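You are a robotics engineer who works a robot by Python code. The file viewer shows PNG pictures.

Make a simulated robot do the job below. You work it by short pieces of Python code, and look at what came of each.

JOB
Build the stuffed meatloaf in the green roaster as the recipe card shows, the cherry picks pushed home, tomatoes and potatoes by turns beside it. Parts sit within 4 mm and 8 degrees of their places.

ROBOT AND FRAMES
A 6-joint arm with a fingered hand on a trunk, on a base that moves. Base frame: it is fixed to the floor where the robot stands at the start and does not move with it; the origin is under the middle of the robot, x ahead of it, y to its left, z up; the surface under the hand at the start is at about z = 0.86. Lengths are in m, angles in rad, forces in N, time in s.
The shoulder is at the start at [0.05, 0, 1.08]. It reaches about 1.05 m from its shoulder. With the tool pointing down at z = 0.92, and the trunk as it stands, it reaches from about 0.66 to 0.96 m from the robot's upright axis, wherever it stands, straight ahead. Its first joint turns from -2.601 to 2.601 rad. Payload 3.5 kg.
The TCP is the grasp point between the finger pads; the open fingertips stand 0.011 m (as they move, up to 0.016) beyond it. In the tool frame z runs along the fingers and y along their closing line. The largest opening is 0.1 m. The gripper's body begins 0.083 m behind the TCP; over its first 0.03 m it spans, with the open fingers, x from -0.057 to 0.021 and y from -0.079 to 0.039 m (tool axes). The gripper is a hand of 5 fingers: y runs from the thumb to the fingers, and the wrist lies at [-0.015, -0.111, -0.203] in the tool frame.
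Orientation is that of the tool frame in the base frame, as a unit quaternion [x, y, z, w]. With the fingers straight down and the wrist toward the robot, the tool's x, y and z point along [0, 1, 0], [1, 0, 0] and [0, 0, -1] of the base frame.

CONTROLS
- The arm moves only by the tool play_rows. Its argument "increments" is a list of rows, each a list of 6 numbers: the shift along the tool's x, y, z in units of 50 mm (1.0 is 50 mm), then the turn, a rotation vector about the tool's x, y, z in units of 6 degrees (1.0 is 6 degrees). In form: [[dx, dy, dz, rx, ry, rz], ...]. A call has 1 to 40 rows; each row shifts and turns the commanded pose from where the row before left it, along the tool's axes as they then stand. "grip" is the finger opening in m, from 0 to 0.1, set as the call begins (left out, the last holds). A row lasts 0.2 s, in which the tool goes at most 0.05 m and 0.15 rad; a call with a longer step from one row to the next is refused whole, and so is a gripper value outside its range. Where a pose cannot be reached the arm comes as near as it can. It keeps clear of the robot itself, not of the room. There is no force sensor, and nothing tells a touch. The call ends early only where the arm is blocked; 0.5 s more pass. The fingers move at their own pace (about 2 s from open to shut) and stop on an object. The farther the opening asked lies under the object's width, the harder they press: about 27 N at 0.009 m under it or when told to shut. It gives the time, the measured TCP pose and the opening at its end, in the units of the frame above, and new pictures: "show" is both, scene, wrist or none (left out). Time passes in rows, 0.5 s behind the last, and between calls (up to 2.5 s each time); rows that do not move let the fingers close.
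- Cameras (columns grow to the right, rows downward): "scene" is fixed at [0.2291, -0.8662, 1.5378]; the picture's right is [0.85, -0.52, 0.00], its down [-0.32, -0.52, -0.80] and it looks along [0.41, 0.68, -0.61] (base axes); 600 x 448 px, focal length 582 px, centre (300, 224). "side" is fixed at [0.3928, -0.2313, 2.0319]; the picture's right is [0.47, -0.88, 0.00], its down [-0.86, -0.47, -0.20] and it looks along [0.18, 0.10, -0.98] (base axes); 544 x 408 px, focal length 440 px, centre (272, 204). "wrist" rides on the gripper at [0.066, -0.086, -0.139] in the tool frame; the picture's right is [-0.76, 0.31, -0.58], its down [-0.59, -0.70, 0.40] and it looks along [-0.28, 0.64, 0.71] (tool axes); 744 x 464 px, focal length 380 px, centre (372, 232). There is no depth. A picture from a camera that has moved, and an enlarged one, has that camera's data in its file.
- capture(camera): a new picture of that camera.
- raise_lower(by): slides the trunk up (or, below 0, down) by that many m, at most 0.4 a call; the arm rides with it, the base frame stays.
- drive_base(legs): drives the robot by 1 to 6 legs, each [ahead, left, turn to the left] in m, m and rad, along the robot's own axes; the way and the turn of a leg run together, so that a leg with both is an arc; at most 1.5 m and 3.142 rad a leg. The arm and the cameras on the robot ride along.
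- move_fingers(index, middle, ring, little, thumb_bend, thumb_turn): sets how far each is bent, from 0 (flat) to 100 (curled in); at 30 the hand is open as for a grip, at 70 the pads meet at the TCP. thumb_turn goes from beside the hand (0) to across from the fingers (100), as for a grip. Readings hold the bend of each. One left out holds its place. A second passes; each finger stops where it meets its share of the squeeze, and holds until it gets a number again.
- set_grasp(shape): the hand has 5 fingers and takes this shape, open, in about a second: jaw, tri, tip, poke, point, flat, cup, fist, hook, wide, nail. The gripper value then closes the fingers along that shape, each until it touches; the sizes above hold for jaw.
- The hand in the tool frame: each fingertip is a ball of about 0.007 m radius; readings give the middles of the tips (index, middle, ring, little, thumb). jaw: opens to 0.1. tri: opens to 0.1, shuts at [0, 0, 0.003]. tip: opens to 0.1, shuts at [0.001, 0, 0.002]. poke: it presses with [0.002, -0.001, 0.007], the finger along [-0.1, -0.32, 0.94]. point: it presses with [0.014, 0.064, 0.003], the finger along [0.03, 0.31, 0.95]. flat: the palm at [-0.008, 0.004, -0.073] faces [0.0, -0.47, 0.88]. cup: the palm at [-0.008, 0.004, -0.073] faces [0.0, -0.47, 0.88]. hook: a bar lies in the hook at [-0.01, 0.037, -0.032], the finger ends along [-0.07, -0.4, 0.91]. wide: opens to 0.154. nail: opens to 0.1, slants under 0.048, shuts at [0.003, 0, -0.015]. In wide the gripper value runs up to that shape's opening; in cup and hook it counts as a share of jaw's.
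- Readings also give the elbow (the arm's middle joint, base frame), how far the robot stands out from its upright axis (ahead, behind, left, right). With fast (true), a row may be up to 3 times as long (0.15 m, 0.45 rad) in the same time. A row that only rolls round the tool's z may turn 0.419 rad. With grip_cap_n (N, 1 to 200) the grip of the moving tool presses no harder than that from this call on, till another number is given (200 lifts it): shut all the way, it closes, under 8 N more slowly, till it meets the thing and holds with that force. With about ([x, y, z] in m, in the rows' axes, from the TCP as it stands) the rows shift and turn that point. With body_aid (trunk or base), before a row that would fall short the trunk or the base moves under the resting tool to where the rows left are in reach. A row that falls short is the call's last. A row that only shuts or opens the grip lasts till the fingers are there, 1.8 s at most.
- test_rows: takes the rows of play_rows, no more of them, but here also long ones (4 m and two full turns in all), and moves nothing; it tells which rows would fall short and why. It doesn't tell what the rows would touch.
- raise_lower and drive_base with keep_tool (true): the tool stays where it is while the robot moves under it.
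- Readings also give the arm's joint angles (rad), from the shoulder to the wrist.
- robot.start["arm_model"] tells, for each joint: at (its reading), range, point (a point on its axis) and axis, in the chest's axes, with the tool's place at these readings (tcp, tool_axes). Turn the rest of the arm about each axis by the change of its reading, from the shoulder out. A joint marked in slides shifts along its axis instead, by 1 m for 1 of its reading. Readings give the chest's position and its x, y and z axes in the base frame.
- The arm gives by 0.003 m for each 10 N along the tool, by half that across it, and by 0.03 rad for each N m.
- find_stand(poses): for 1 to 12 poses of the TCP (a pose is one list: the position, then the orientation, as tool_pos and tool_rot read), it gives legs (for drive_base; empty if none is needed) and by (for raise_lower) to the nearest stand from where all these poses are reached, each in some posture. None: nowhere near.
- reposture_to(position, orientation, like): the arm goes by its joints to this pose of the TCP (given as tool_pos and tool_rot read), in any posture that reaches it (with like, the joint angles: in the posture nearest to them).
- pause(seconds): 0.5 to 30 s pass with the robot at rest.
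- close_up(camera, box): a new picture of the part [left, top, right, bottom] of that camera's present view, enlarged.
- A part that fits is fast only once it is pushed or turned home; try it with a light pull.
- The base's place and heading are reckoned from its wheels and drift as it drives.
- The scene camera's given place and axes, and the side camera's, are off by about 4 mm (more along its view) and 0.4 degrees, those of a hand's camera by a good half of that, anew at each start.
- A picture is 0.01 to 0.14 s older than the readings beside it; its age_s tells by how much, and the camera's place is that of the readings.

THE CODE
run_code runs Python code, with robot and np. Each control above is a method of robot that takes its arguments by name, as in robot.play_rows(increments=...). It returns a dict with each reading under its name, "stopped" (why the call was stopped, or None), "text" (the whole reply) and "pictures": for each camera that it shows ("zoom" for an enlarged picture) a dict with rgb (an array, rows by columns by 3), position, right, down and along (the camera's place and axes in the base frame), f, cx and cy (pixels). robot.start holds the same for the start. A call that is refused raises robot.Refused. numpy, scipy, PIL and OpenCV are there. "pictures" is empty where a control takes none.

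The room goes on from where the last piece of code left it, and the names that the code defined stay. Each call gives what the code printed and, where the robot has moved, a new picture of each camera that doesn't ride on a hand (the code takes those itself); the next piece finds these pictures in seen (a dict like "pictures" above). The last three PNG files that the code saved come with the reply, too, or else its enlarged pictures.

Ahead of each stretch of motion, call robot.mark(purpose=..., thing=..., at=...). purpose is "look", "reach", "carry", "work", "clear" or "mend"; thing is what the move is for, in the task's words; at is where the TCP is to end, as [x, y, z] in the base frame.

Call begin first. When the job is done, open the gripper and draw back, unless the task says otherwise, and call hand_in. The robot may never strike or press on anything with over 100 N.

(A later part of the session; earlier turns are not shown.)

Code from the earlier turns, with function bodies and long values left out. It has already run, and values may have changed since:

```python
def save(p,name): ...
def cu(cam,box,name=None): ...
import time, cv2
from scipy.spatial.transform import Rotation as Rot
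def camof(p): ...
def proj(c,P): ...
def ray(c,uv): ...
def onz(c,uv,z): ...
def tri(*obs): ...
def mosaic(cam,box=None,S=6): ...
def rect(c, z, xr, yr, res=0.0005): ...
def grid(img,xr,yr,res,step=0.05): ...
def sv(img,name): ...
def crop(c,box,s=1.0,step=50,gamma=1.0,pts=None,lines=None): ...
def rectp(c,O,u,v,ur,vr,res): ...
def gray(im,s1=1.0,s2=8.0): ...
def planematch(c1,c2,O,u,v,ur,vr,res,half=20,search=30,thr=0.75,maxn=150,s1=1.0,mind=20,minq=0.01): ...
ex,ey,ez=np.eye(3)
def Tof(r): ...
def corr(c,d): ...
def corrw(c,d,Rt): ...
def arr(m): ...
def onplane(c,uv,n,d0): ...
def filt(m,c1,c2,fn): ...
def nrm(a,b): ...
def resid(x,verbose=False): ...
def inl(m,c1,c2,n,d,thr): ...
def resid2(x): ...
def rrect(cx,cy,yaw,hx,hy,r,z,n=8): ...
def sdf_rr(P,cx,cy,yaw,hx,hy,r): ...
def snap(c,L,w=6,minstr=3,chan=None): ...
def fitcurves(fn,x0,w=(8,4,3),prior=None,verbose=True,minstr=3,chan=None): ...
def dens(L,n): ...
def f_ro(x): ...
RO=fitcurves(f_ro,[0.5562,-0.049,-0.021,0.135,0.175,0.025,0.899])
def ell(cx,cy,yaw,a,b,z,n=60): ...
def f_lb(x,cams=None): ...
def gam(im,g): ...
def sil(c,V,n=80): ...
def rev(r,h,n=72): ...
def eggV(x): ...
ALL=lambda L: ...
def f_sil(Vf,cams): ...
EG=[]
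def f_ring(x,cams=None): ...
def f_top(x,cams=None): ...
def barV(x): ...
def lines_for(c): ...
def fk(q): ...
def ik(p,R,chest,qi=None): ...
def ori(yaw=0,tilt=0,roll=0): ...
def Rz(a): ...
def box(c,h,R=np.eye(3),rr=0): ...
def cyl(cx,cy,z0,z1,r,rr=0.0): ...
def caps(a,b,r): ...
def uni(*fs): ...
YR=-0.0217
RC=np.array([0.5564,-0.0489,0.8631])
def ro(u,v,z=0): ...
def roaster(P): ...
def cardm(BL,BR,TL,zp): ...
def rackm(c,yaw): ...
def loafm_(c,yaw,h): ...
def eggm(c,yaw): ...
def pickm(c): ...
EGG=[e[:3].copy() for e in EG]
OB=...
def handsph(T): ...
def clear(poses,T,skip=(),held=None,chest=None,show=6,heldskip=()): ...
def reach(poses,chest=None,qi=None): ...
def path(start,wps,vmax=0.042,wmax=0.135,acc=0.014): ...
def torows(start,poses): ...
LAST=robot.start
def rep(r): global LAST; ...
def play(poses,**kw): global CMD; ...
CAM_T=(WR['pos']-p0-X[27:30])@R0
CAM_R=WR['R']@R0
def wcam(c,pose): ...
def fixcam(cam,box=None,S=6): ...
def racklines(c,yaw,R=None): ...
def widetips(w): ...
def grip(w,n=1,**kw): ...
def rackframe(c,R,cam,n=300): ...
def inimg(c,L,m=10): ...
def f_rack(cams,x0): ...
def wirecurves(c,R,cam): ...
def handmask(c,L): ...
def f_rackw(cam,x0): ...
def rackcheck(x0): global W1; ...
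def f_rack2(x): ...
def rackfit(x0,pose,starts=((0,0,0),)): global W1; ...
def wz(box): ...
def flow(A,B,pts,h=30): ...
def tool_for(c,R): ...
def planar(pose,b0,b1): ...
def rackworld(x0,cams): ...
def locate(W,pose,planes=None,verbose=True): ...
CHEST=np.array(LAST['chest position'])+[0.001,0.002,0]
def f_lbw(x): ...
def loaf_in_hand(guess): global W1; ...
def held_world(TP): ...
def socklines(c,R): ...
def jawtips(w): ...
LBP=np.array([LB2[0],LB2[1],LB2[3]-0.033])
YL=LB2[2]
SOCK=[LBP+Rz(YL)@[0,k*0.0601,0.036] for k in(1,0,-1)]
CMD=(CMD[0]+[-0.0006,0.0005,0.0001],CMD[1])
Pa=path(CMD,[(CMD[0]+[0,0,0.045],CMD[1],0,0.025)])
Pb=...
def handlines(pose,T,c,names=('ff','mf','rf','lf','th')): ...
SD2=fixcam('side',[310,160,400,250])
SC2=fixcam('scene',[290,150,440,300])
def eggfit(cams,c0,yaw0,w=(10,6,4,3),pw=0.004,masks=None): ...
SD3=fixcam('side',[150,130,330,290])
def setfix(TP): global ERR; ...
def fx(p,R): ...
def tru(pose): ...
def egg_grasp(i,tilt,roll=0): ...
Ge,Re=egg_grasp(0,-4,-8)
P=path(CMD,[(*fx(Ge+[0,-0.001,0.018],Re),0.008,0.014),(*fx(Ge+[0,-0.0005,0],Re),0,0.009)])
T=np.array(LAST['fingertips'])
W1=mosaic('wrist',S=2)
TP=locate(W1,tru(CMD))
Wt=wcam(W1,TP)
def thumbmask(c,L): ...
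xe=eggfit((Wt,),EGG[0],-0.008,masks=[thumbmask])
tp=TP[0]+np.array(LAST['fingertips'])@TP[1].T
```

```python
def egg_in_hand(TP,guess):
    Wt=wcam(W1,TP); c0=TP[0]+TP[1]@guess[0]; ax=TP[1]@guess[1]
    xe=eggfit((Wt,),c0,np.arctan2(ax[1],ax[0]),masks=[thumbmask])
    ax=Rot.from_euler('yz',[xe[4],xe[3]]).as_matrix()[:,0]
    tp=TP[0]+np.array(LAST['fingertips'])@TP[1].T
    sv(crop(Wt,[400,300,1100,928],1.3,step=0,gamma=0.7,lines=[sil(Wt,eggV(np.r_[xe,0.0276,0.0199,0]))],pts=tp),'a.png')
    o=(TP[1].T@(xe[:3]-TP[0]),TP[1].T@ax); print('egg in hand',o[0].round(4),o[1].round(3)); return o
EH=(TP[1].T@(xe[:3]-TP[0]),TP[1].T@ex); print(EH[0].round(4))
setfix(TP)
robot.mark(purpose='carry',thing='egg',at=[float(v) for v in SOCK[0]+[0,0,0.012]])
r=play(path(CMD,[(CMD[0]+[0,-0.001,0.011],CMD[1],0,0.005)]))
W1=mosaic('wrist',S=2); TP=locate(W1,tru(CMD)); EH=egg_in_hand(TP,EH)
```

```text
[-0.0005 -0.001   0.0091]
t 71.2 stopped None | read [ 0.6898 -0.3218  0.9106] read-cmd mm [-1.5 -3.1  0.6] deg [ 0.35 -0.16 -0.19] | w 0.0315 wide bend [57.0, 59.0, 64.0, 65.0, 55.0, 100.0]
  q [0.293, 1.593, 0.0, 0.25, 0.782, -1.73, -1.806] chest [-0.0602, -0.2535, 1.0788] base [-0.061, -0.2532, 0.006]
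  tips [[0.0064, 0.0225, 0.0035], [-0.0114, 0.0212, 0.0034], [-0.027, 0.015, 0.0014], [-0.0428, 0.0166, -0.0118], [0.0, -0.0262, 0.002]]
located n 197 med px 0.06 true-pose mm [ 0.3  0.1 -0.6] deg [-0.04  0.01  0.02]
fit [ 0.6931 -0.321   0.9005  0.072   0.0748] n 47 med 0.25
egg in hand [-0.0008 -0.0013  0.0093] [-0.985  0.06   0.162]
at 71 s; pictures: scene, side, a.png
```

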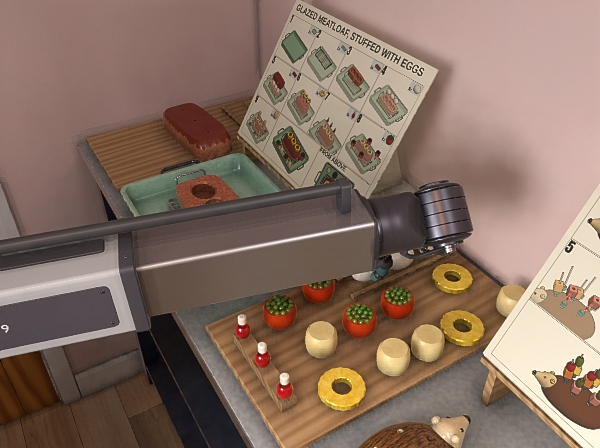

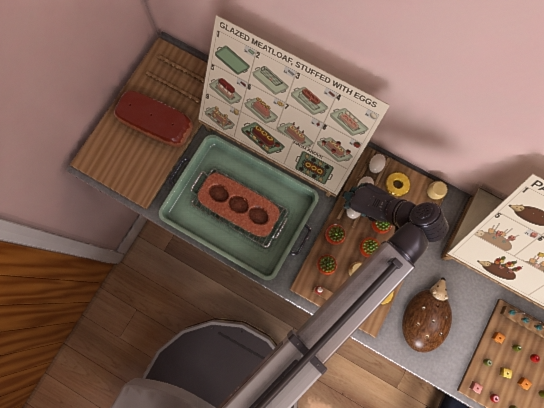

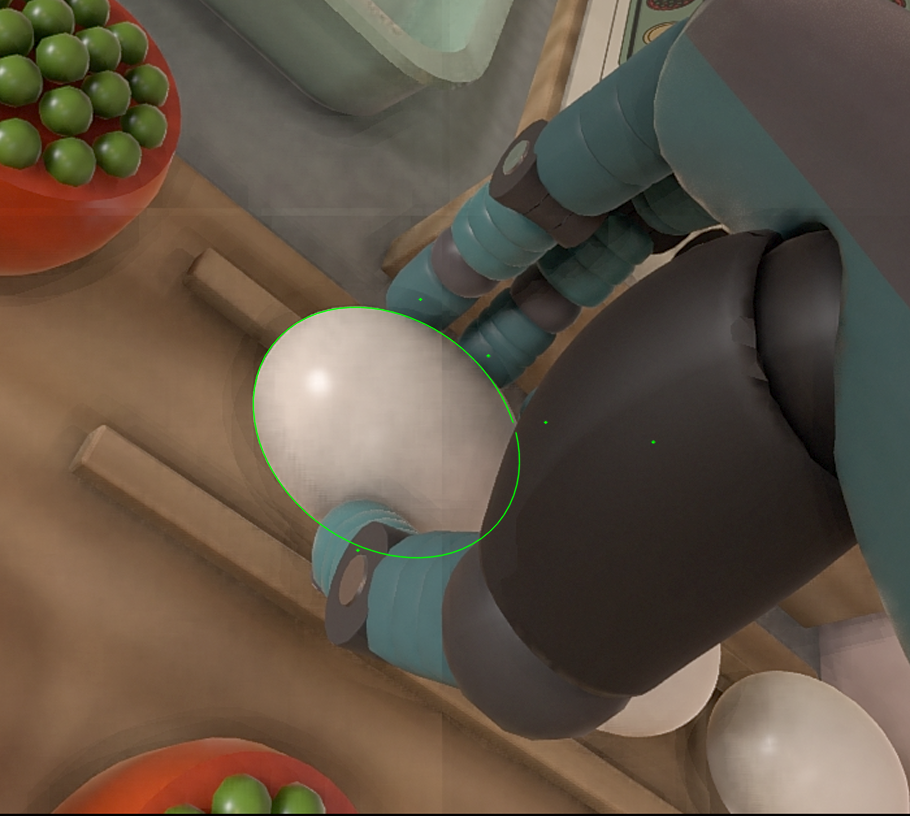

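```python
import inspect
OB.pop('egg0',None)
def eggpts(EH):
    a=EH[1]/np.linalg.norm(EH[1]); b=np.cross(a,[0,0,1.]); b/=np.linalg.norm(b); c=np.cross(a,b)
    P=[]
    for th in np.linspace(0,np.pi,9):
        for ph in np.linspace(0,2*np.pi,12,endpoint=False):
            P.append(EH[0]+0.0276*np.cos(th)*a+0.0199*np.sin(th)*(np.cos(ph)*b+np.sin(ph)*c))
    return np.array(P)
T=np.array(LAST['fingertips'])
def egg_place(k,EH,yaw,tilt,roll,dz):
    R=ori(yaw,tilt,roll); return SOCK[k]+[0,0,dz]-R@EH[0],R
Pp,Rp=egg_place(0,EH,np.degrees(YL)+1.5,-6,-1,0.003)
print(Pp,Rp@EH[1],(Pp+T@Rp.T)[:,2]-0.9122)
S0=tru(CMD)
wps=[(S0[0]+[-0.02,-0.008,0.055],ori(85,-4,-8),0.04),(np.array([0.585,-0.20,0.985]),ori(42,-5,-4),0.08),(Pp+[0,0,0.055],Rp,0.035),(Pp+[0,0,0.024],Rp,0,0.02)]
ps=path(S0,wps)
print(len(ps)); print(clear(ps,T,held=eggpts(EH),show=10)); print(reach(ps))
print(np.array([p for p,R in ps]).round(3))
```

```text
[0.55830346 0.01346217 0.92433964] [ 0.06832803 -0.99605418 -0.0566334 ] [0.00838089 0.01031836 0.01383014 0.02863515 0.00969615]
17
H:loafB 7.1 (held@16); H:rails 15.2 (held@0); H:boardR 17.1 (held@0); tom3 17.7 (th@0); card 19.8 (mf@0); H:egg1 21.9 (held@0); egg1 24.7 (rf@0); loafB 25.4 (ff@16); rails 27.4 (th@0); H:tom1 27.7 (held@1)
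qmin [-0.54  1.6   0.01 -0.43 -1.74 -1.8 ] qmax [ 0.3   1.78  0.25  0.79 -1.09  0.56] dq [0.11 0.04 0.04 0.18 0.1  0.27]
[[ 0.689 -0.322  0.917]
 [ 0.682 -0.324  0.936]
 [ 0.668 -0.32   0.961]
 [ 0.655 -0.305  0.969]
 [ 0.641 -0.284  0.972]
 [ 0.626 -0.261  0.976]
 [ 0.611 -0.239  0.979]
 [ 0.598 -0.215  0.982]
 [ 0.588 -0.186  0.983]
 [ 0.58  -0.153  0.983]
 [ 0.575 -0.117  0.983]
 [ 0.57  -0.079  0.982]
 [ 0.565 -0.042  0.981]
 [ 0.562 -0.016  0.98 ]
 [ 0.559  0.005  0.973]
 [ 0.558  0.013  0.956]
 [ 0.558  0.013  0.948]]
at 71 s; pictures: none, as the robot has not moved
```

```python
Pp,Rp=egg_place(0,EH,-3.2,-6,-1,0.003)
wps=[(S0[0]+[-0.02,-0.008,0.055],ori(85,-4,-8),0.04),(np.array([0.585,-0.20,0.985]),ori(42,-5,-4),0.08),(Pp+[0,0,0.055],Rp,0.035),(Pp+[0,0,0.022],Rp,0,0.02)]
ps=[fx(*q) for q in path(S0,wps)]
robot.mark(purpose='carry',thing='egg (first) to the left socket of the loaf bottom',at=[float(v) for v in Pp])
play(ps)
W1=mosaic('wrist',S=2); sv(cv2.resize(W1['rgb'],None,fx=0.7,fy=0.7),'w.png')
TP=locate(W1,tru(CMD))
```

```text
t 72.3 stopped None | read [ 0.677  -0.324   0.9437] read-cmd mm [ 118.6 -339.7   -2.3] deg [ 6.9  -4.2  89.56] | w 0.03 wide bend [58.0, 59.0, 64.0, 65.0, 55.0, 100.0]
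  q [0.304, 1.641, 0.0, 0.232, 0.785, -1.733, -1.735] chest [-0.0603, -0.2535, 1.0788] base [-0.061, -0.2532, 0.006]
  tips [[0.0064, 0.0225, 0.0035], [-0.0114, 0.0212, 0.0034], [-0.027, 0.015, 0.0014], [-0.0428, 0.0166, -0.0118], [0.002, -0.0265, 0.0032]]
too few 0
at 72 s; pictures: scene, side, w.png
```

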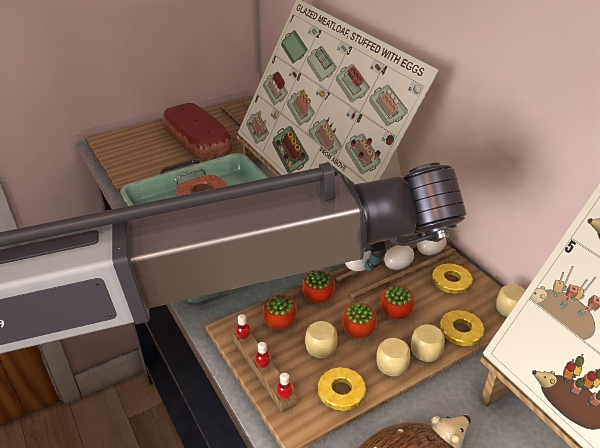

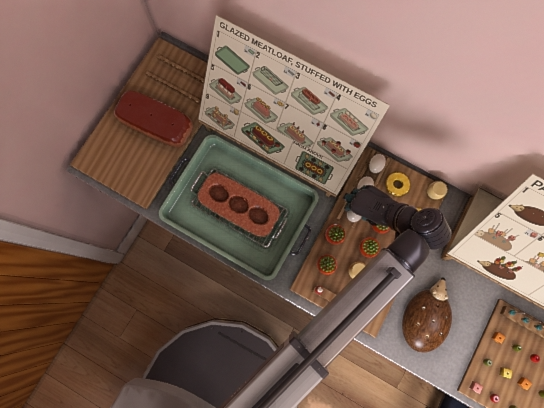

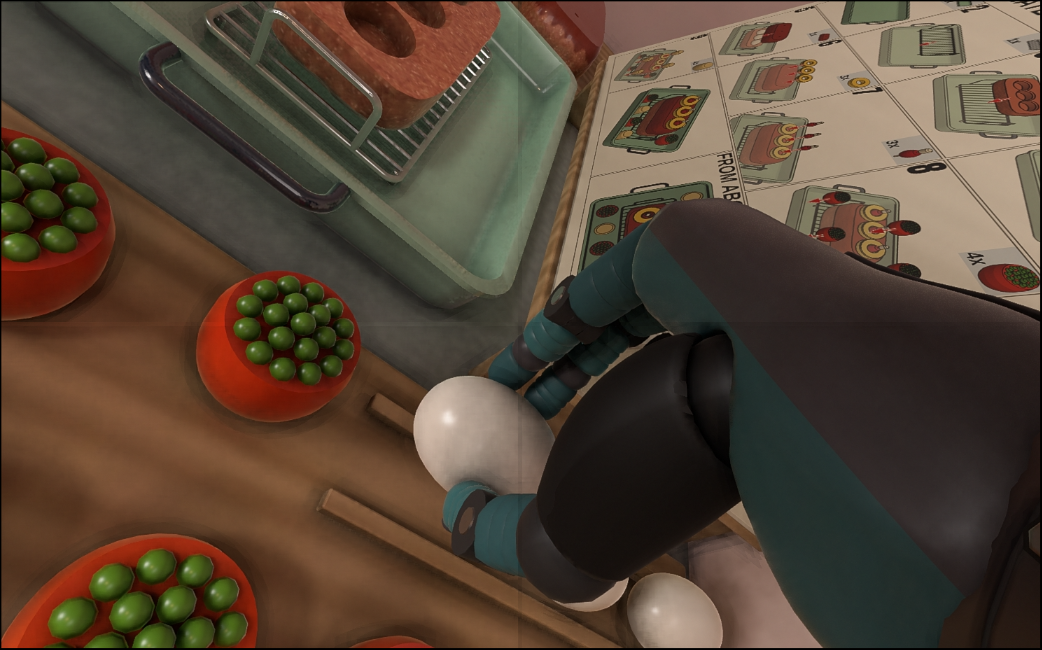

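```python
print(LAST['text'])
for k in range(5): 
    print(k, ps[k][0].round(4), np.degrees(Rot.from_matrix(ps[k][1]@Tof(LAST)[1].T).as_rotvec()).round(1), ik(*ps[k],CHEST).round(3))
print(robot.start['arm_model'])
```

```text
t: 72.3
tool_pos: [0.677, -0.324, 0.9437]
tool_rot: [0.031, 0.997, 0.067, 0.038]
grip_width: 0.03
shape: wide
bend: [58.0, 59.0, 64.0, 65.0, 55.0, 100.0]
fingertips: [[0.0064, 0.0225, 0.0035], [-0.0114, 0.0212, 0.0034], [-0.027, 0.015, 0.0014], [-0.0428, 0.0166, -0.0118], [0.002, -0.0265, 0.0032]]
joint angles: [0.304, 1.641, 0.0, 0.232, 0.785, -1.733, -1.735]
elbow: [0.5731, -0.4309, 1.1238]
out of reach, approached as far as the arm can: row 3 (row 3: the arm would meet the robot's body; short by 0.023 m and 0.07 rad)
joints allow a turn about the tool's z of: [0.0, -0.524]
trunk travel left (down, up): [-0.575, 0.135]
robot x, y, heading: [-0.061, -0.2532, 0.006]
stands out: [0.792, 0.334, 0.313, 0.316]
chest position: [-0.0603, -0.2535, 1.0788]
chest axes: [[1.0, 0.0056, 0.0004], [-0.0056, 1.0, -0.0002], [-0.0004, 0.0002, 1.0]]
0 [ 0.6887 -0.3197  0.9173] [-0.  -0.1  2.9] [ 0.288  1.603  0.     0.247  0.778 -1.733 -1.794]
1 [ 0.6812 -0.3222  0.9372] [-0.   0.   1.2] [ 0.296  1.631  0.     0.238  0.782 -1.739 -1.756]
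2 [ 0.6665 -0.3165  0.9621] [-0.4  0.3 -3.7] [ 0.296  1.67   0.     0.213  0.782 -1.709 -1.666]
3 [ 0.6536 -0.3002  0.969 ] [-0.9  0.4 -9.7] [ 0.278  1.687  0.     0.183  0.769 -1.635 -1.567]
4 [ 0.6389 -0.2782  0.9724] [ -1.6   0.5 -17.1] [ 0.247  1.702  0.     0.146  0.739 -1.537 -1.443]
{'at': [0.10367, 1.99386, 0.0, 0.1597, 0.0637, -1.35123, -0.09669], 'range': [[-2.56563, 2.56563], [0.66323, 2.40855], [0.0, 0.0], [0.0, 0.33161], [-2.86234, 2.86234], [-2.00713, 2.00713], [-3.00197, 3.00197]], 'point': [[0.0505, -0.0005, -0.1297], [0.0506, -0.0006, 0.0003], [0.3772, -0.0346, 0.1479], [0.5402, -0.0516, 0.2216], [0.5402, -0.0516, 0.2216], [0.6309, -0.061, 0.2626], [0.67, -0.061, 0.2107]], 'axis': [[-0.0005, 0.0005, -1.0], [-0.1034, -0.9946, -0.0005], [0.0, 0.0, 0.0], [0.9072, -0.0945, 0.41], [0.9072, -0.0945, 0.41], [-0.0772, -0.9953, -0.0586], [0.6013, 0.0004, -0.799]], 'slides': [False, False, False, True, False, False, False], 'tcp': [0.742, -0.0459, 0.0596], 'tool_axes': [[0.0, 1.0, 0.0005], [1.0, 0.0, -0.0006], [-0.0006, 0.0005, -1.0]]}
at 72 s; pictures: none, as the robot has not moved
```

```python
r=robot.test_rows(increments=[[0,0,0,0,0,0]]); print(r['text'])
a=0.22
CMD=(ps[1][0]*(1-a)+ps[2][0]*a, Rot.from_rotvec(a*Rot.from_matrix(ps[2][1]@ps[1][1].T).as_rotvec()).as_matrix()@ps[1][1])
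print(CMD[0], (Tof(LAST)[0]-CMD[0])*1000)
TP=locate(W1,tru(CMD))
r=robot.test_rows(increments=torows(CMD,ps[2:])); print(r['text']); print(r.keys())
```

```text
every row is in reach
fingertips at the last pose, as now bent (base frame): [[0.672, -0.3, 0.943], [0.688, -0.302, 0.944], [0.704, -0.31, 0.947], [0.719, -0.311, 0.961], [0.674, -0.349, 0.937]]
[ 0.67797368 -0.32095714  0.94265468] [-0.97368385 -3.04286374  1.04532415]
located n 200 med px 0.05 true-pose mm [-0.8 -0.  -1. ] deg [-0.19  0.12  0.1 ]
would fall short: row 1, 2, 3, 4, 5, 6, 7, 8, 9, 10, 11, 12 (row 1: the arm would meet the robot's body; short by 0.023 m and 0.07 rad; another posture of the arm reaches the last pose; with body_aid the robot looks for a place from which the rows are in reach)
fingertips at the last pose, as now bent (base frame): [[0.579, 0.019, 0.944], [0.577, 0.002, 0.946], [0.571, -0.014, 0.95], [0.572, -0.028, 0.965], [0.53, 0.016, 0.945]]
dict_keys(['stopped', 'text', 'would fall short', 'fingertips at the last pose, as now bent (base frame)', 'pictures'])
at 72 s; pictures: scene, side
```

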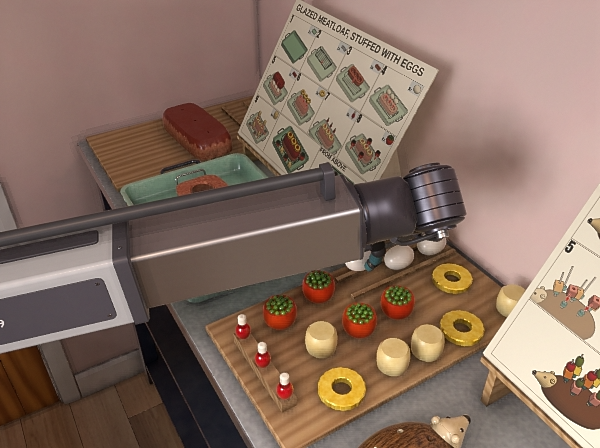

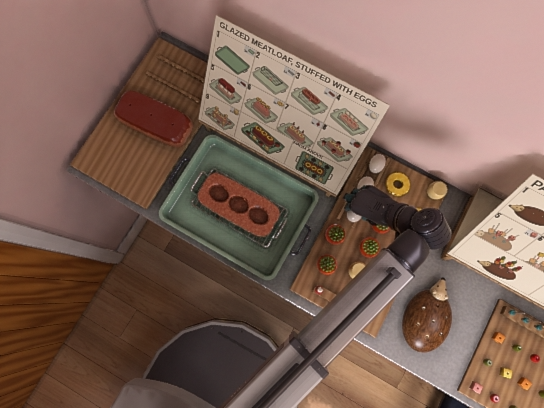

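```python
import re
setfix(TP)
def poseq(q):
    p,R=fk(np.array(q,float)); return p+CHEST,R
def test(poses,start=None):
    r=robot.test_rows(increments=torows(CMD if start is None else start,poses)); 
    t=r['text'].split('\n')[0]
    if t.startswith('every'): return [],t
    m=re.match(r'would fall short: row ([0-9, ]+)',t)
    return ([int(x) for x in m.group(1).replace(' ','').split(',') if x] if m else None),t
qc=ik(*CMD,CHEST); print(qc)
res={}
for q7 in np.arange(-2.4,0.01,0.2):
    Q=[]; q=qc.copy(); q[5]=-1.3; Q.append(q.copy())
    for t in np.linspace(0,1,5)[1:]:
        q[6]=qc[6]*(1-t)+q7*t; Q.append(q.copy())
    v6=np.arange(-1.35,-2.0,-0.03)
    for a in v6: q[5]=a; Q.append(q.copy())
    bad,t=test([poseq(q) for q in Q])
    print(round(q7,2), (round(Q[bad[0]-1][5],2),bad[0]) if bad else 'ok', t[t.find('('):][:70])
```

```text
[ 0.29605348  1.63940002  0.          0.23204838  0.7824135  -1.73222667 -1.73650751]
-2.4 ok h
-2.2 ok h
-2.0 ok h
-1.8 (np.float64(-1.83), 22) (row 22: the arm would meet the robot's body; short by 0.008 m and 0.0
-1.6 (np.float64(-1.65), 16) (row 16: the arm would meet the robot's body; short by 0.008 m and 0.0
-1.4 (np.float64(-1.53), 12) (row 12: the arm would meet the robot's body; short by 0.004 m and 0.0
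-1.2 (np.float64(-1.59), 14) (row 14: the arm would meet the robot's body; short by 0.009 m and 0.0
-1.0 (np.float64(-1.71), 18) (row 18: the arm would meet the robot's body; short by 0.003 m and 0.0
-0.8 (np.float64(-1.95), 26) (row 26: the arm would meet the robot's body; short by 0.005 m and 0.0
-0.6 ok h
-0.4 ok h
-0.2 ok h
0.0 ok h
at 72 s; pictures: scene, side
```

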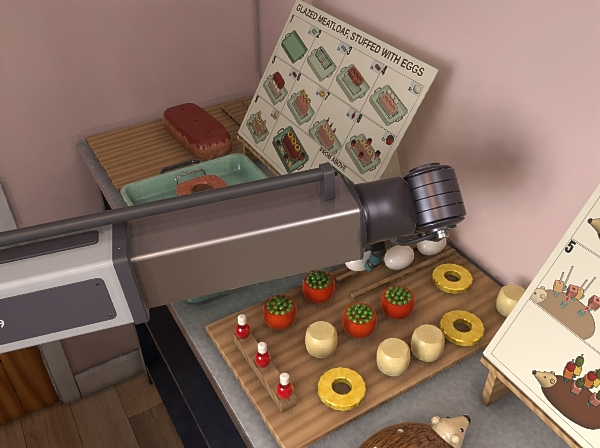

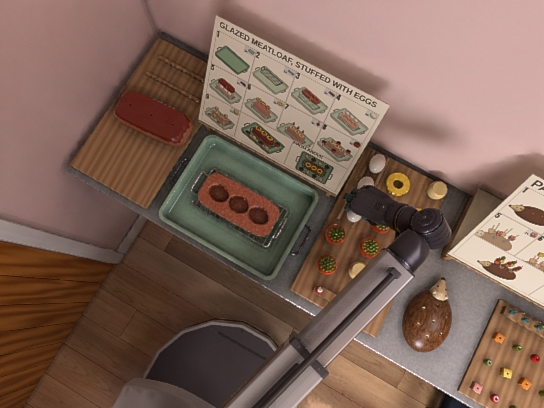

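```python
S0=tru(CMD)
def q67(ps):
    Q=[];q=None
    for p,R in ps: q=ik(p,R,CHEST,q); Q.append(q)
    return np.array(Q)
def notch(ps,start=None):
    # margin (rad) of wrist pitch from the mapped notch, on a dense path
    D=[]; prev=CMD if start is None else start
    for p in ps:
        for t in (0.33,0.67,1): D.append((prev[0]*(1-t)+p[0]*t,Rot.from_rotvec(t*Rot.from_matrix(p[1]@prev[1].T).as_rotvec()).as_matrix()@prev[1]))
        prev=p
    Q=q67(D); lim=np.interp(Q[:,6],[-2.0,-1.8,-1.735,-1.6,-1.4,-1.2,-1.0,-0.8,-0.7],[-2.0,-1.81,-1.733,-1.63,-1.51,-1.57,-1.69,-1.93,-2.0])
    m=Q[:,5]-lim; return m.min().round(3),int(m.argmin()//3)
for tl in (-8,-12,-16):
    wps=[(S0[0]+[-0.02,0.006,0.03],ori(82,tl,-8),0.04),(np.array([0.585,-0.20,0.985]),ori(45,tl+1,-4),0.08),(Pp+[0,0,0.055],Rp,0.035),(Pp+[0,0,0.022],Rp,0,0.02)]
    pt=path(S0,wps); ps=[fx(*q) for q in pt]
    print(tl,len(ps),notch(ps[1:],ps[0]),test(ps)); print(clear(pt,T,held=eggpts(EH),show=6)); print(q67(ps)[:7,4:].round(2).tolist())
```

```text
-8 16 (np.float64(0.016), 0) ([], 'every row is in reach')
H:loafB 5.1 (held@15); loafB 23.4 (ff@15); H:tom1 27.0 (held@0); card 35.2 (rf@0); H:rack 35.3 (held@15); tom3 39.9 (th@0)
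[[0.79, -1.72, -1.73], [0.79, -1.67, -1.69], [0.78, -1.59, -1.6], [0.74, -1.5, -1.48], [0.69, -1.41, -1.33], [0.61, -1.31, -1.16], [0.51, -1.23, -0.97]]
-12 17 (np.float64(0.038), 0) ([], 'every row is in reach')
H:loafB 5.1 (held@16); loafB 23.4 (ff@16); H:tom1 27.2 (held@0); card 34.5 (rf@0); H:rack 35.3 (held@16); tom3 37.8 (th@0)
[[0.79, -1.72, -1.74], [0.79, -1.67, -1.74], [0.79, -1.58, -1.69], [0.76, -1.5, -1.6], [0.71, -1.41, -1.46], [0.64, -1.32, -1.31], [0.55, -1.23, -1.13]]
-16 17 (np.float64(0.055), 0) ([], 'every row is in reach')
H:loafB 5.1 (held@16); loafB 23.4 (ff@16); H:tom1 27.3 (held@0); card 34.0 (rf@0); H:rack 35.3 (held@16); tom3 36.7 (th@0)
[[0.79, -1.71, -1.74], [0.8, -1.67, -1.77], [0.8, -1.58, -1.77], [0.78, -1.49, -1.69], [0.74, -1.4, -1.57], [0.66, -1.3, -1.41], [0.56, -1.21, -1.22]]
at 72 s; pictures: scene, side
```

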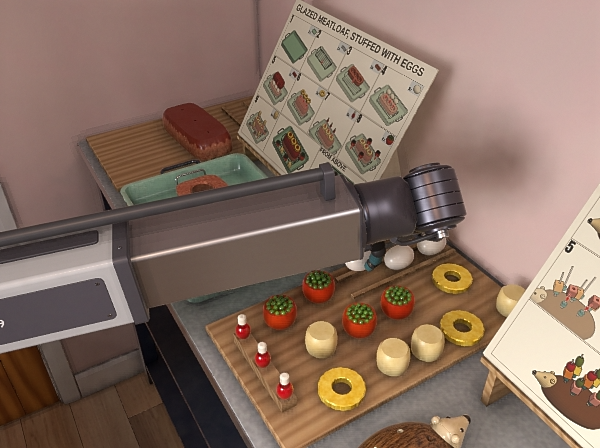

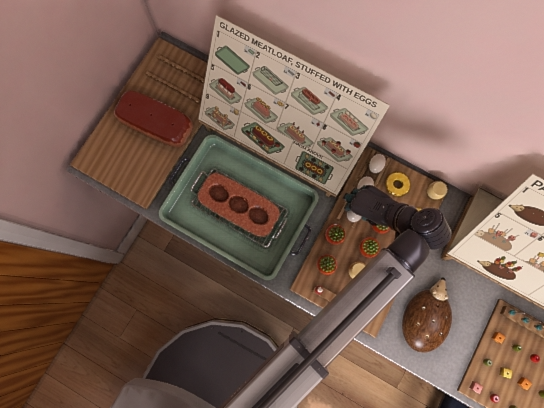

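```python
_play=play
def play(poses,**kw):
    bad,t=test(poses)
    if bad: raise RuntimeError('not played: '+t)
    r=_play(poses,**kw)
    if 'out of reach' in r['text']: print(r['text'])
    return r
W1=mosaic('wrist',S=2)
EH2=egg_in_hand(TP,EH)
```

```text
fit [ 0.6782 -0.3239  0.9318 -0.0024  0.085 ] n 48 med 0.27
egg in hand [-0.0003 -0.0019  0.0101] [-0.986  0.044  0.163]
at 72 s; pictures: a.png
```

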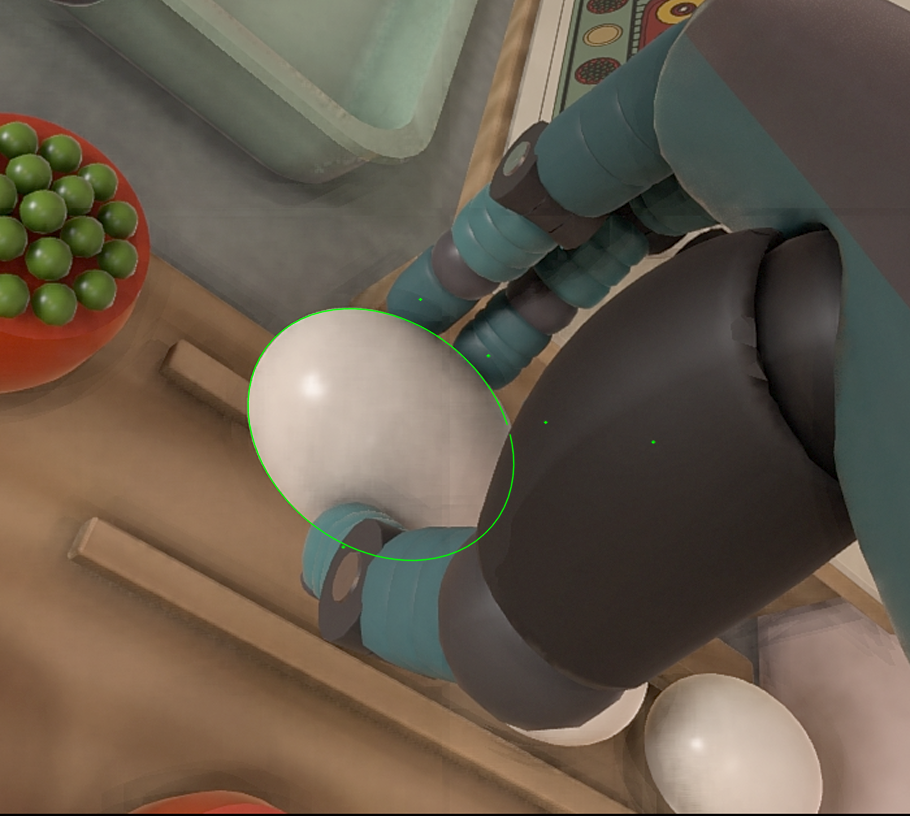

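```python
EH=EH2
Pp,Rp=egg_place(0,EH,-3.0,-6,-1,0.003)
tl=-11
wps=[(S0[0]+[-0.02,0.006,0.03],ori(82,tl,-8),0.04),(np.array([0.585,-0.20,0.985]),ori(45,tl+1,-4),0.08),(Pp+[0,0,0.055],Rp,0.035),(Pp+[0,0,0.022],Rp,0,0.02)]
pt=path(S0,wps); ps=[fx(*q) for q in pt]
robot.mark(purpose='carry',thing='egg (first) to the left socket of the loaf bottom',at=[float(v) for v in Pp])
play(ps)
W1=mosaic('wrist',S=2); sv(cv2.resize(W1['rgb'],None,fx=0.7,fy=0.7),'w.png')
TP=locate(W1,tru(CMD))
EH2=egg_in_hand(TP,EH)
```

```text
t 76.9 stopped None | read [0.5584 0.0141 0.9507] read-cmd mm [-1.2 -1.2  2.9] deg [0.14 0.07 0.08] | w 0.0298 wide bend [59.0, 60.0, 65.0, 66.0, 55.0, 100.0]
  q [-0.539, 1.705, 0.0, 0.058, -0.452, -1.21, 0.609] chest [-0.0615, -0.2519, 1.0791] base [-0.061, -0.2532, 0.006]
  tips [[0.006, 0.0215, 0.0045], [-0.0107, 0.0195, 0.0041], [-0.0268, 0.0131, 0.0008], [-0.0434, 0.0155, -0.0119], [-0.0002, -0.027, 0.0031]]
located n 61 med px 0.05 true-pose mm [2.1 2.9 1.7] deg [0.13 0.24 0.22]
fit [ 0.5586  0.0146  0.9383 -1.5255  0.1111] n 45 med 0.27
egg in hand [-0.0002 -0.0024  0.0107] [-0.973  0.09   0.213]
at 77 s; pictures: scene, side, w.png, a.png
```

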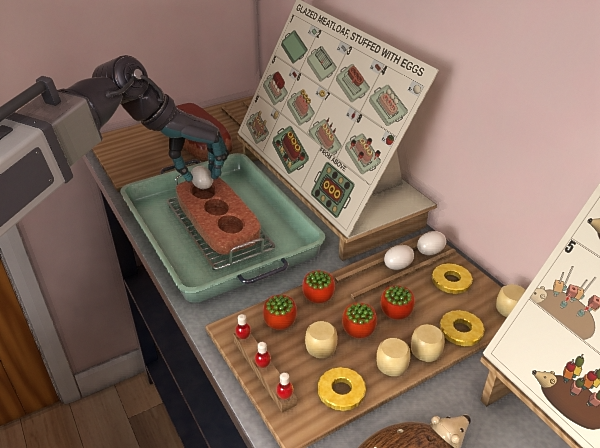

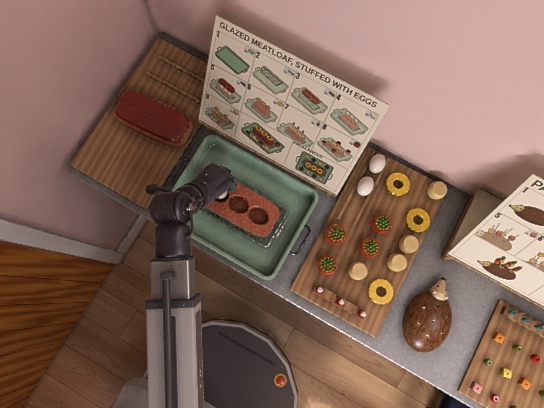

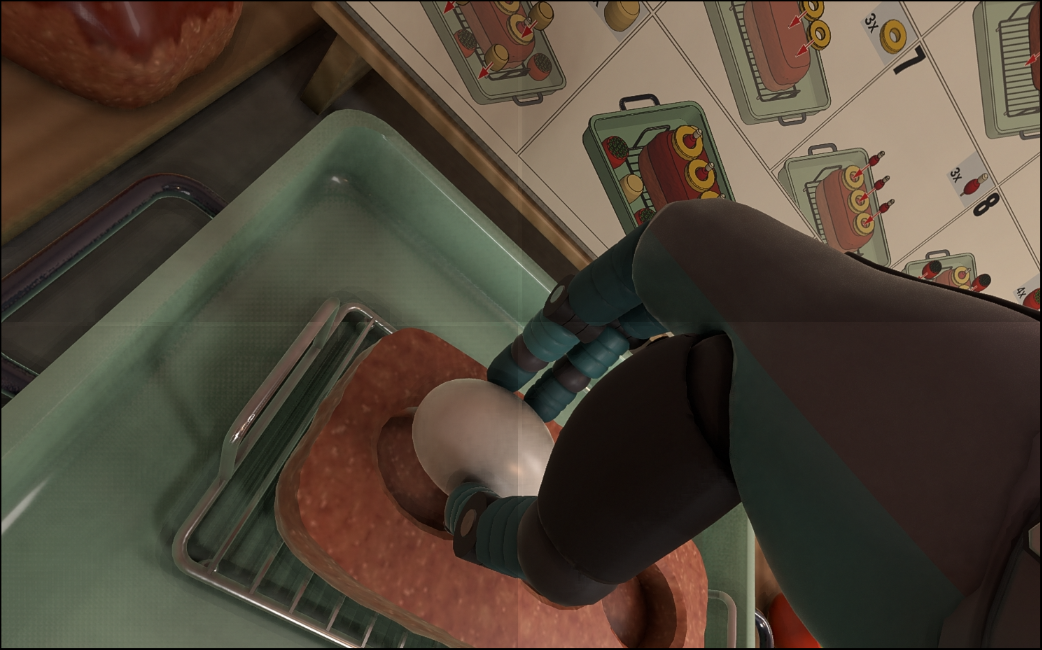

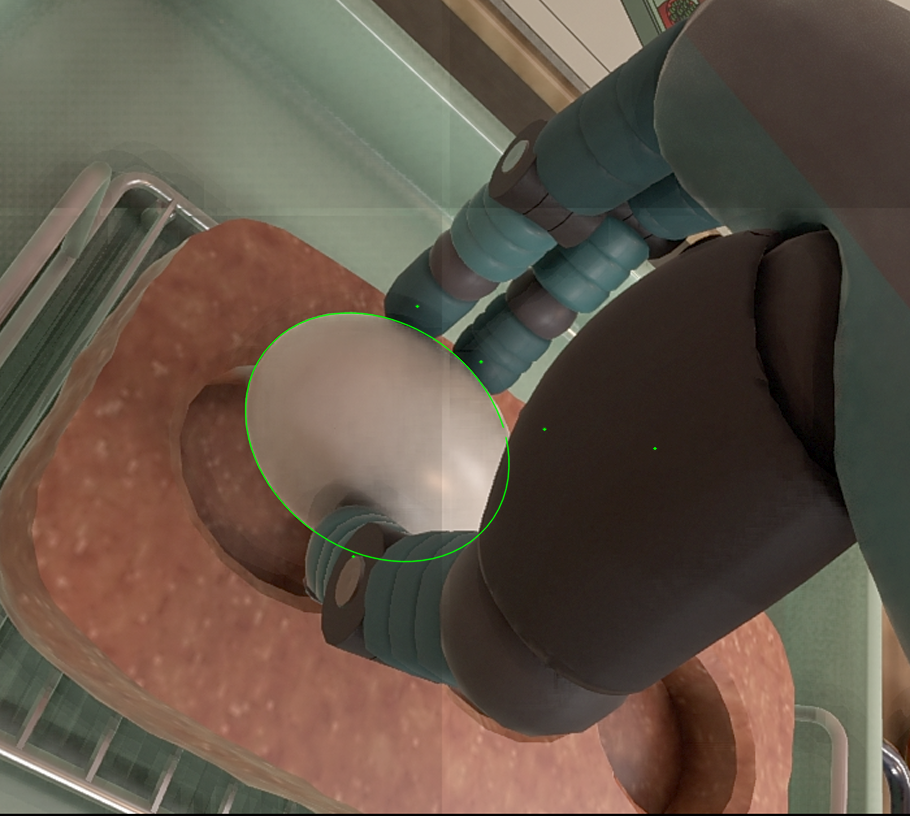

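```python
setfix(TP)
Cs=fixcam('scene',[160,140,260,215])
Wt=wcam(W1,TP)
def scmask(c,L):
    T=np.array(LAST['fingertips']); C,rr,nm=handsph(T); P=TP[0]+C@TP[1].T
    d=L-c['pos']; dist=np.linalg.norm(d,axis=1); d=d/dist[:,None]; ok=np.ones(len(L),bool)
    for p_,r_,n_ in zip(P,rr,nm):
        t=d@(p_-c['pos']); dd=np.linalg.norm(p_-c['pos']-t[:,None]*d,axis=1); ok&=~((dd<r_+0.002)&(t<dist+0.004))
    return ok
xe=eggfit((Wt,Cs),np.array([0.5586,0.0146,0.9383]),-1.53,masks=[thumbmask,scmask])
sv(crop(Cs,[100,100,500,400],2.2,step=0,gamma=0.8,lines=[sil(Cs,eggV(np.r_[xe,0.0276,0.0199,0]))]+socklines(LBP,Rz(YL))),'b.png')
sv(crop(Wt,[400,300,1100,928],1.3,step=0,gamma=0.7,lines=[sil(Wt,eggV(np.r_[xe,0.0276,0.0199,0]))]+socklines(LBP,Rz(YL))),'a.png')
print(xe)
```

```text
fit [ 0.5583  0.0143  0.9386 -1.6061  0.002 ] n 104 med 0.25
[ 0.55831467  0.01426089  0.93858804 -1.6060816   0.0019896 ]
at 77 s; pictures: b.png, a.png
```

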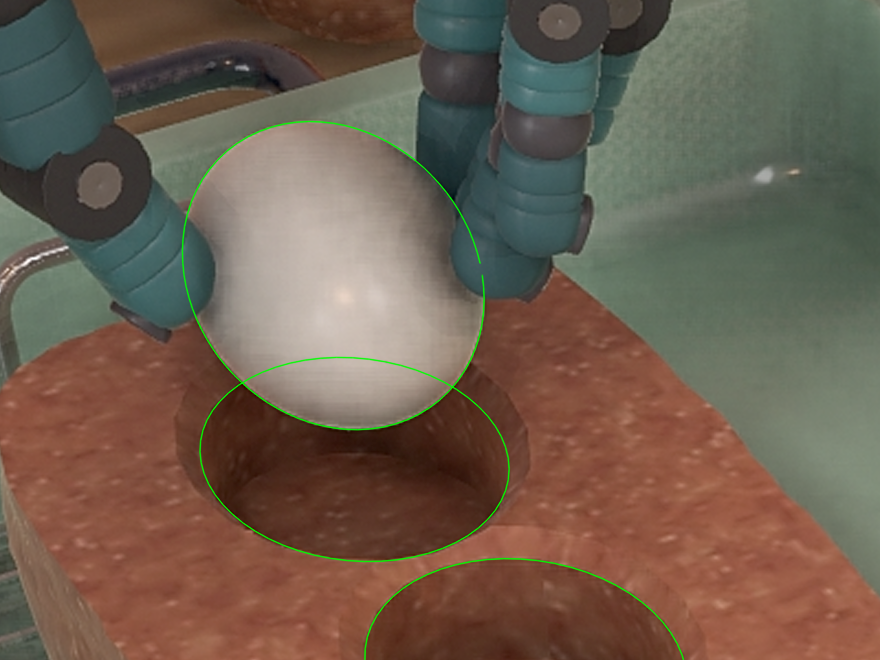

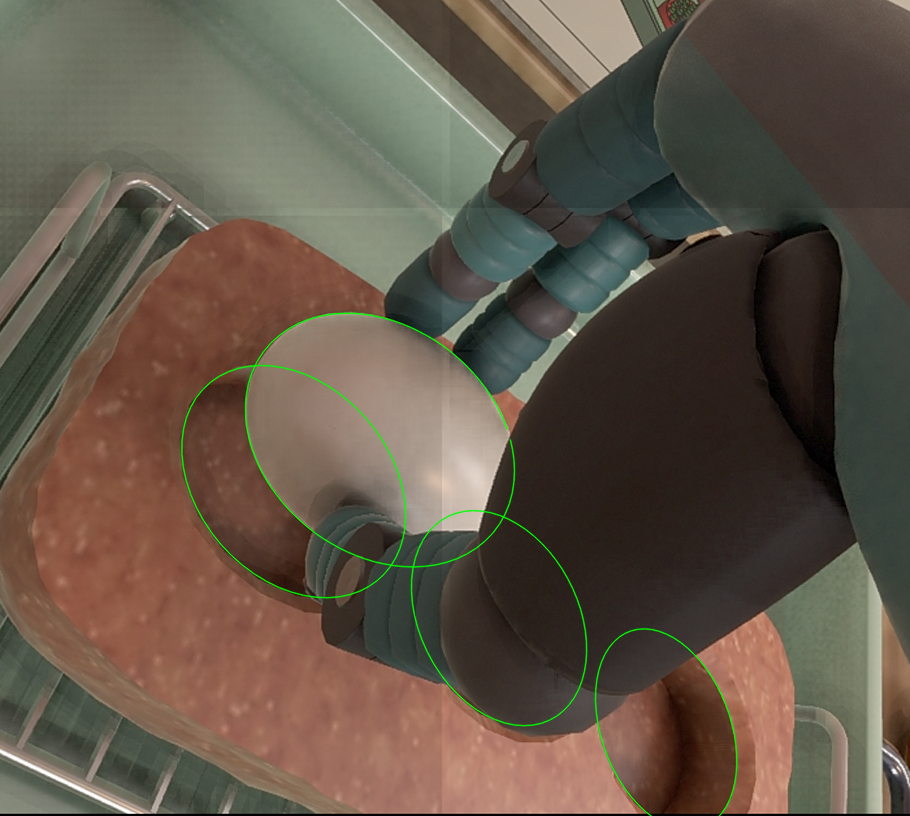

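```python
def axis_of(xe): return Rot.from_euler('yz',[xe[4],xe[3]]).as_matrix()[:,0]
EH=(TP[1].T@(xe[:3]-TP[0]),TP[1].T@axis_of(xe)); print(EH)
Rn=Rz(np.radians(0.6))@TP[1]; Pn=SOCK[0]+[0,0,0.002]-Rn@EH[0]
print((Pn+np.array(LAST['fingertips'])@Rn.T)[:,2]-0.9122)
pt=path(TP,[(Pn+[0,0,0.013],Rn,0.006,0.012),(Pn,Rn,0,0.008)]); ps=[fx(*q) for q in pt]; print(len(ps))
play(ps)
W1=mosaic('wrist',S=2); TP=locate(W1,tru(CMD)); Cs=fixcam('scene',[160,140,260,215]); Wt=wcam(W1,TP)
print(TP[0]+TP[1]@EH[0]-SOCK[0])
sv(crop(Cs,[100,100,500,400],2.2,step=0,gamma=0.8,lines=[sil(Cs,eggV(np.r_[SOCK[0],YL+np.pi/2,0,0.0276,0.0199,0]))]),'b.png')
sv(crop(Wt,[400,300,1100,928],1.3,step=0,gamma=0.7,lines=[sil(Wt,eggV(np.r_[SOCK[0],YL+np.pi/2,0,0.0276,0.0199,0]))]),'a.png')
```

```text
(array([-0.00060323, -0.00268178,  0.01041589]), array([-0.99445367,  0.01136672,  0.1045595 ]))
[0.00751234 0.00959486 0.0144433  0.02880694 0.00891045]
3
t 77.9 stopped None | read [0.5573 0.0121 0.9256] read-cmd mm [-1.1 -0.7  2.2] deg [0.07 0.19 0.05] | w 0.0299 wide bend [59.0, 60.0, 65.0, 66.0, 55.0, 100.0]
  q [-0.538, 1.662, 0.0, 0.052, -0.456, -1.164, 0.62] chest [-0.0616, -0.2519, 1.0791] base [-0.061, -0.2532, 0.006]
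  tips [[0.006, 0.0215, 0.0045], [-0.0107, 0.0195, 0.0041], [-0.0268, 0.0131, 0.0008], [-0.0434, 0.0155, -0.0119], [-0.0002, -0.027, 0.0031]]
located n 61 med px 0.05 true-pose mm [-0.6  0.4  0. ] deg [-0.11 -0.02 -0.12]
[-0.00063653  0.00035848  0.00202227]
at 78 s; pictures: scene, side, b.png, a.png
```

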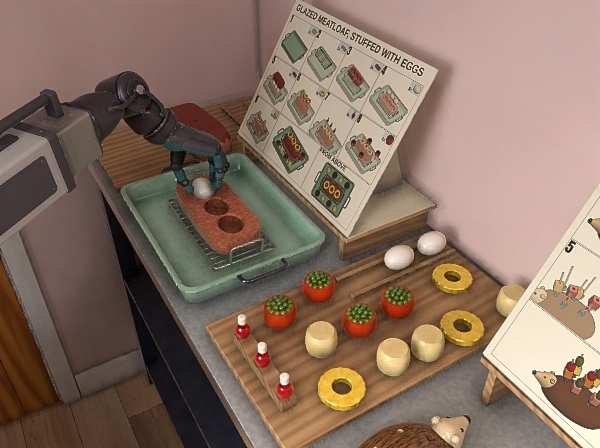

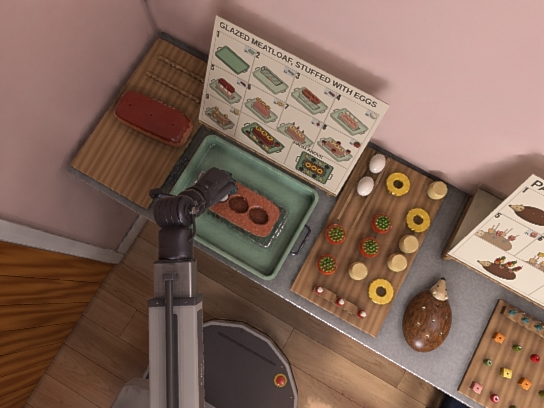

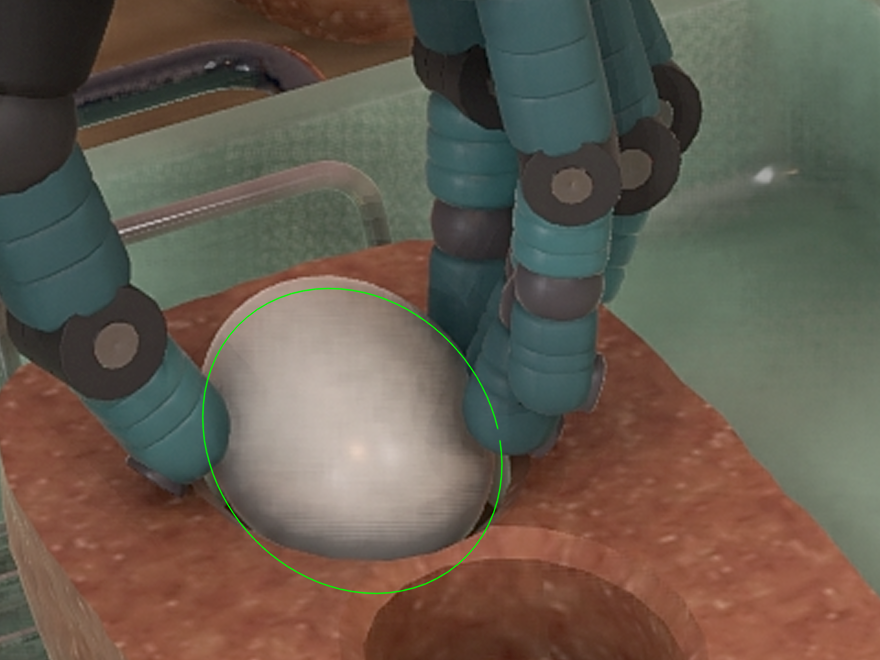

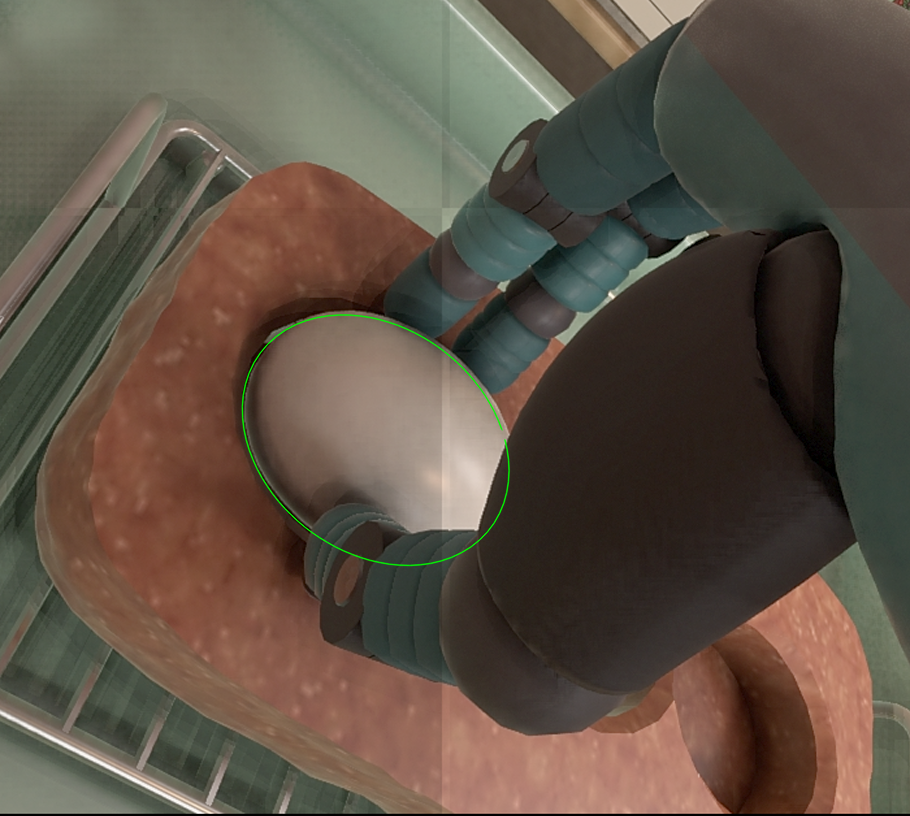

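```python
setfix(TP)
OB['eggP0']=eggm(SOCK[0],YL+np.pi/2)
ERR_E=(np.array([-0.0003,-0.0023,-0.0003]),np.eye(3))  # error seen near the eggs
def egg_grasp(i,tilt,roll=0,up=0.0015):
    R=ori(90-0.46,tilt,roll); return EGG[i]+[0,0,up]-R@np.array([-0.0015,-0.0003,0.0035]),R
T52=jawtips(0.052)
for tl in(-4,-8,-12):
  for rl in (-8,-5):
    Ge,Re=egg_grasp(1,tl,rl)
    wps=[(TP[0]+[0,0,0.055],TP[1],0.035),(np.array([0.60,-0.22,0.985]),ori(50,min(tl,-10),-4),0.08),(Ge+[-0.025,-0.016,0.075],ori(88,min(tl,-9),rl),0.04),(Ge+[0,-0.002,0.03],Re,0)]
    pt=path(TP,wps); ps=[fx(*q) for q in pt]
    print(tl,rl,len(ps),notch(ps),test(ps+[fx(Ge,Re)])); print('  ',clear(pt[3:],T52,show=5)); print('  ',clear([(Ge,Re)],T52,show=6)); print('  ',reach([(Ge,Re)]))
```

```text
-4 -8 18 (np.float64(0.057), 17) ([], 'every row is in reach')
   card 4.7 (rf@9); egg1 16.5 (th@14); rails 33.7 (th@14); egg2 37.3 (rf@14); boardR 38.2 (th@14)
   rails 5.0 (th@0); egg1 6.0 (ff@0); boardR 8.2 (th@0); card 8.5 (mf@0); counter 20.0 (th@0); egg2 20.5 (lf@0)
   qmin [ 0.26  1.57  0.32  0.78 -1.7  -1.8 ] qmax [ 0.26  1.57  0.32  0.78 -1.7  -1.8 ] dq 
-4 -5 18 (np.float64(0.061), 17) ([], 'every row is in reach')
   card 4.3 (rf@9); egg1 17.7 (th@14); rails 35.5 (th@14); egg2 36.3 (rf@14); boardR 40.0 (th@14)
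   egg1 6.0 (ff@0); card 6.0 (mf@0); rails 6.6 (th@0); boardR 10.0 (th@0); egg2 20.3 (lf@0); counter 21.8 (th@0)
   qmin [ 0.25  1.58  0.32  0.73 -1.69 -1.79] qmax [ 0.25  1.58  0.32  0.73 -1.69 -1.79] dq 
-8 -8 18 (np.float64(0.08), 14) ([], 'every row is in reach')
   card 6.2 (rf@9); egg1 16.4 (th@14); rails 33.6 (th@14); boardR 38.2 (th@14); egg2 38.9 (rf@14)
   rails 4.9 (th@0); egg1 5.9 (ff@0); boardR 8.2 (th@0); card 8.7 (mf@0); counter 20.0 (th@0); egg2 23.1 (lf@0)
   qmin [ 0.27  1.57  0.31  0.79 -1.66 -1.85] qmax [ 0.27  1.57  0.31  0.79 -1.66 -1.85] dq 
-8 -5 18 (np.float64(0.082), 13) ([], 'every row is in reach')
   card 5.2 (rf@10); egg1 17.7 (th@14); rails 35.4 (th@14); egg2 37.8 (rf@14); boardR 39.9 (th@14)
   egg1 5.9 (ff@0); card 6.1 (mf@0); rails 6.5 (th@0); boardR 9.9 (th@0); counter 21.7 (th@0); egg2 22.8 (lf@0)
   qmin [ 0.25  1.58  0.3   0.74 -1.64 -1.84] qmax [ 0.25  1.58  0.3   0.74 -1.64 -1.84] dq 
-12 -8 18 (np.float64(0.142), 13) ([], 'every row is in reach')
   card 6.9 (rf@10); egg1 16.4 (th@14); rails 33.6 (th@14); boardR 38.1 (th@14); egg2 40.4 (rf@14)
   rails 4.9 (th@0); egg1 5.8 (ff@0); boardR 8.1 (th@0); card 8.8 (mf@0); counter 19.9 (th@0); egg2 25.8 (lf@0)
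   qmin [ 0.27  1.57  0.29  0.81 -1.61 -1.9 ] qmax [ 0.27  1.57  0.29  0.81 -1.61 -1.9 ] dq 
-12 -5 18 (np.float64(0.141), 13) ([], 'every row is in reach')
   card 5.7 (rf@10); egg1 17.6 (th@14); rails 35.3 (th@14); egg2 39.3 (rf@14); boardR 39.9 (th@14)
   egg1 5.8 (ff@0); card 6.2 (mf@0); rails 6.5 (th@0); boardR 9.9 (th@0); counter 21.7 (th@0); egg2 25.4 (lf@0)
   qmin [ 0.26  1.58  0.29  0.76 -1.59 -1.89] qmax [ 0.26  1.58  0.29  0.76 -1.59 -1.89] dq
at 78 s; pictures: scene, side
```

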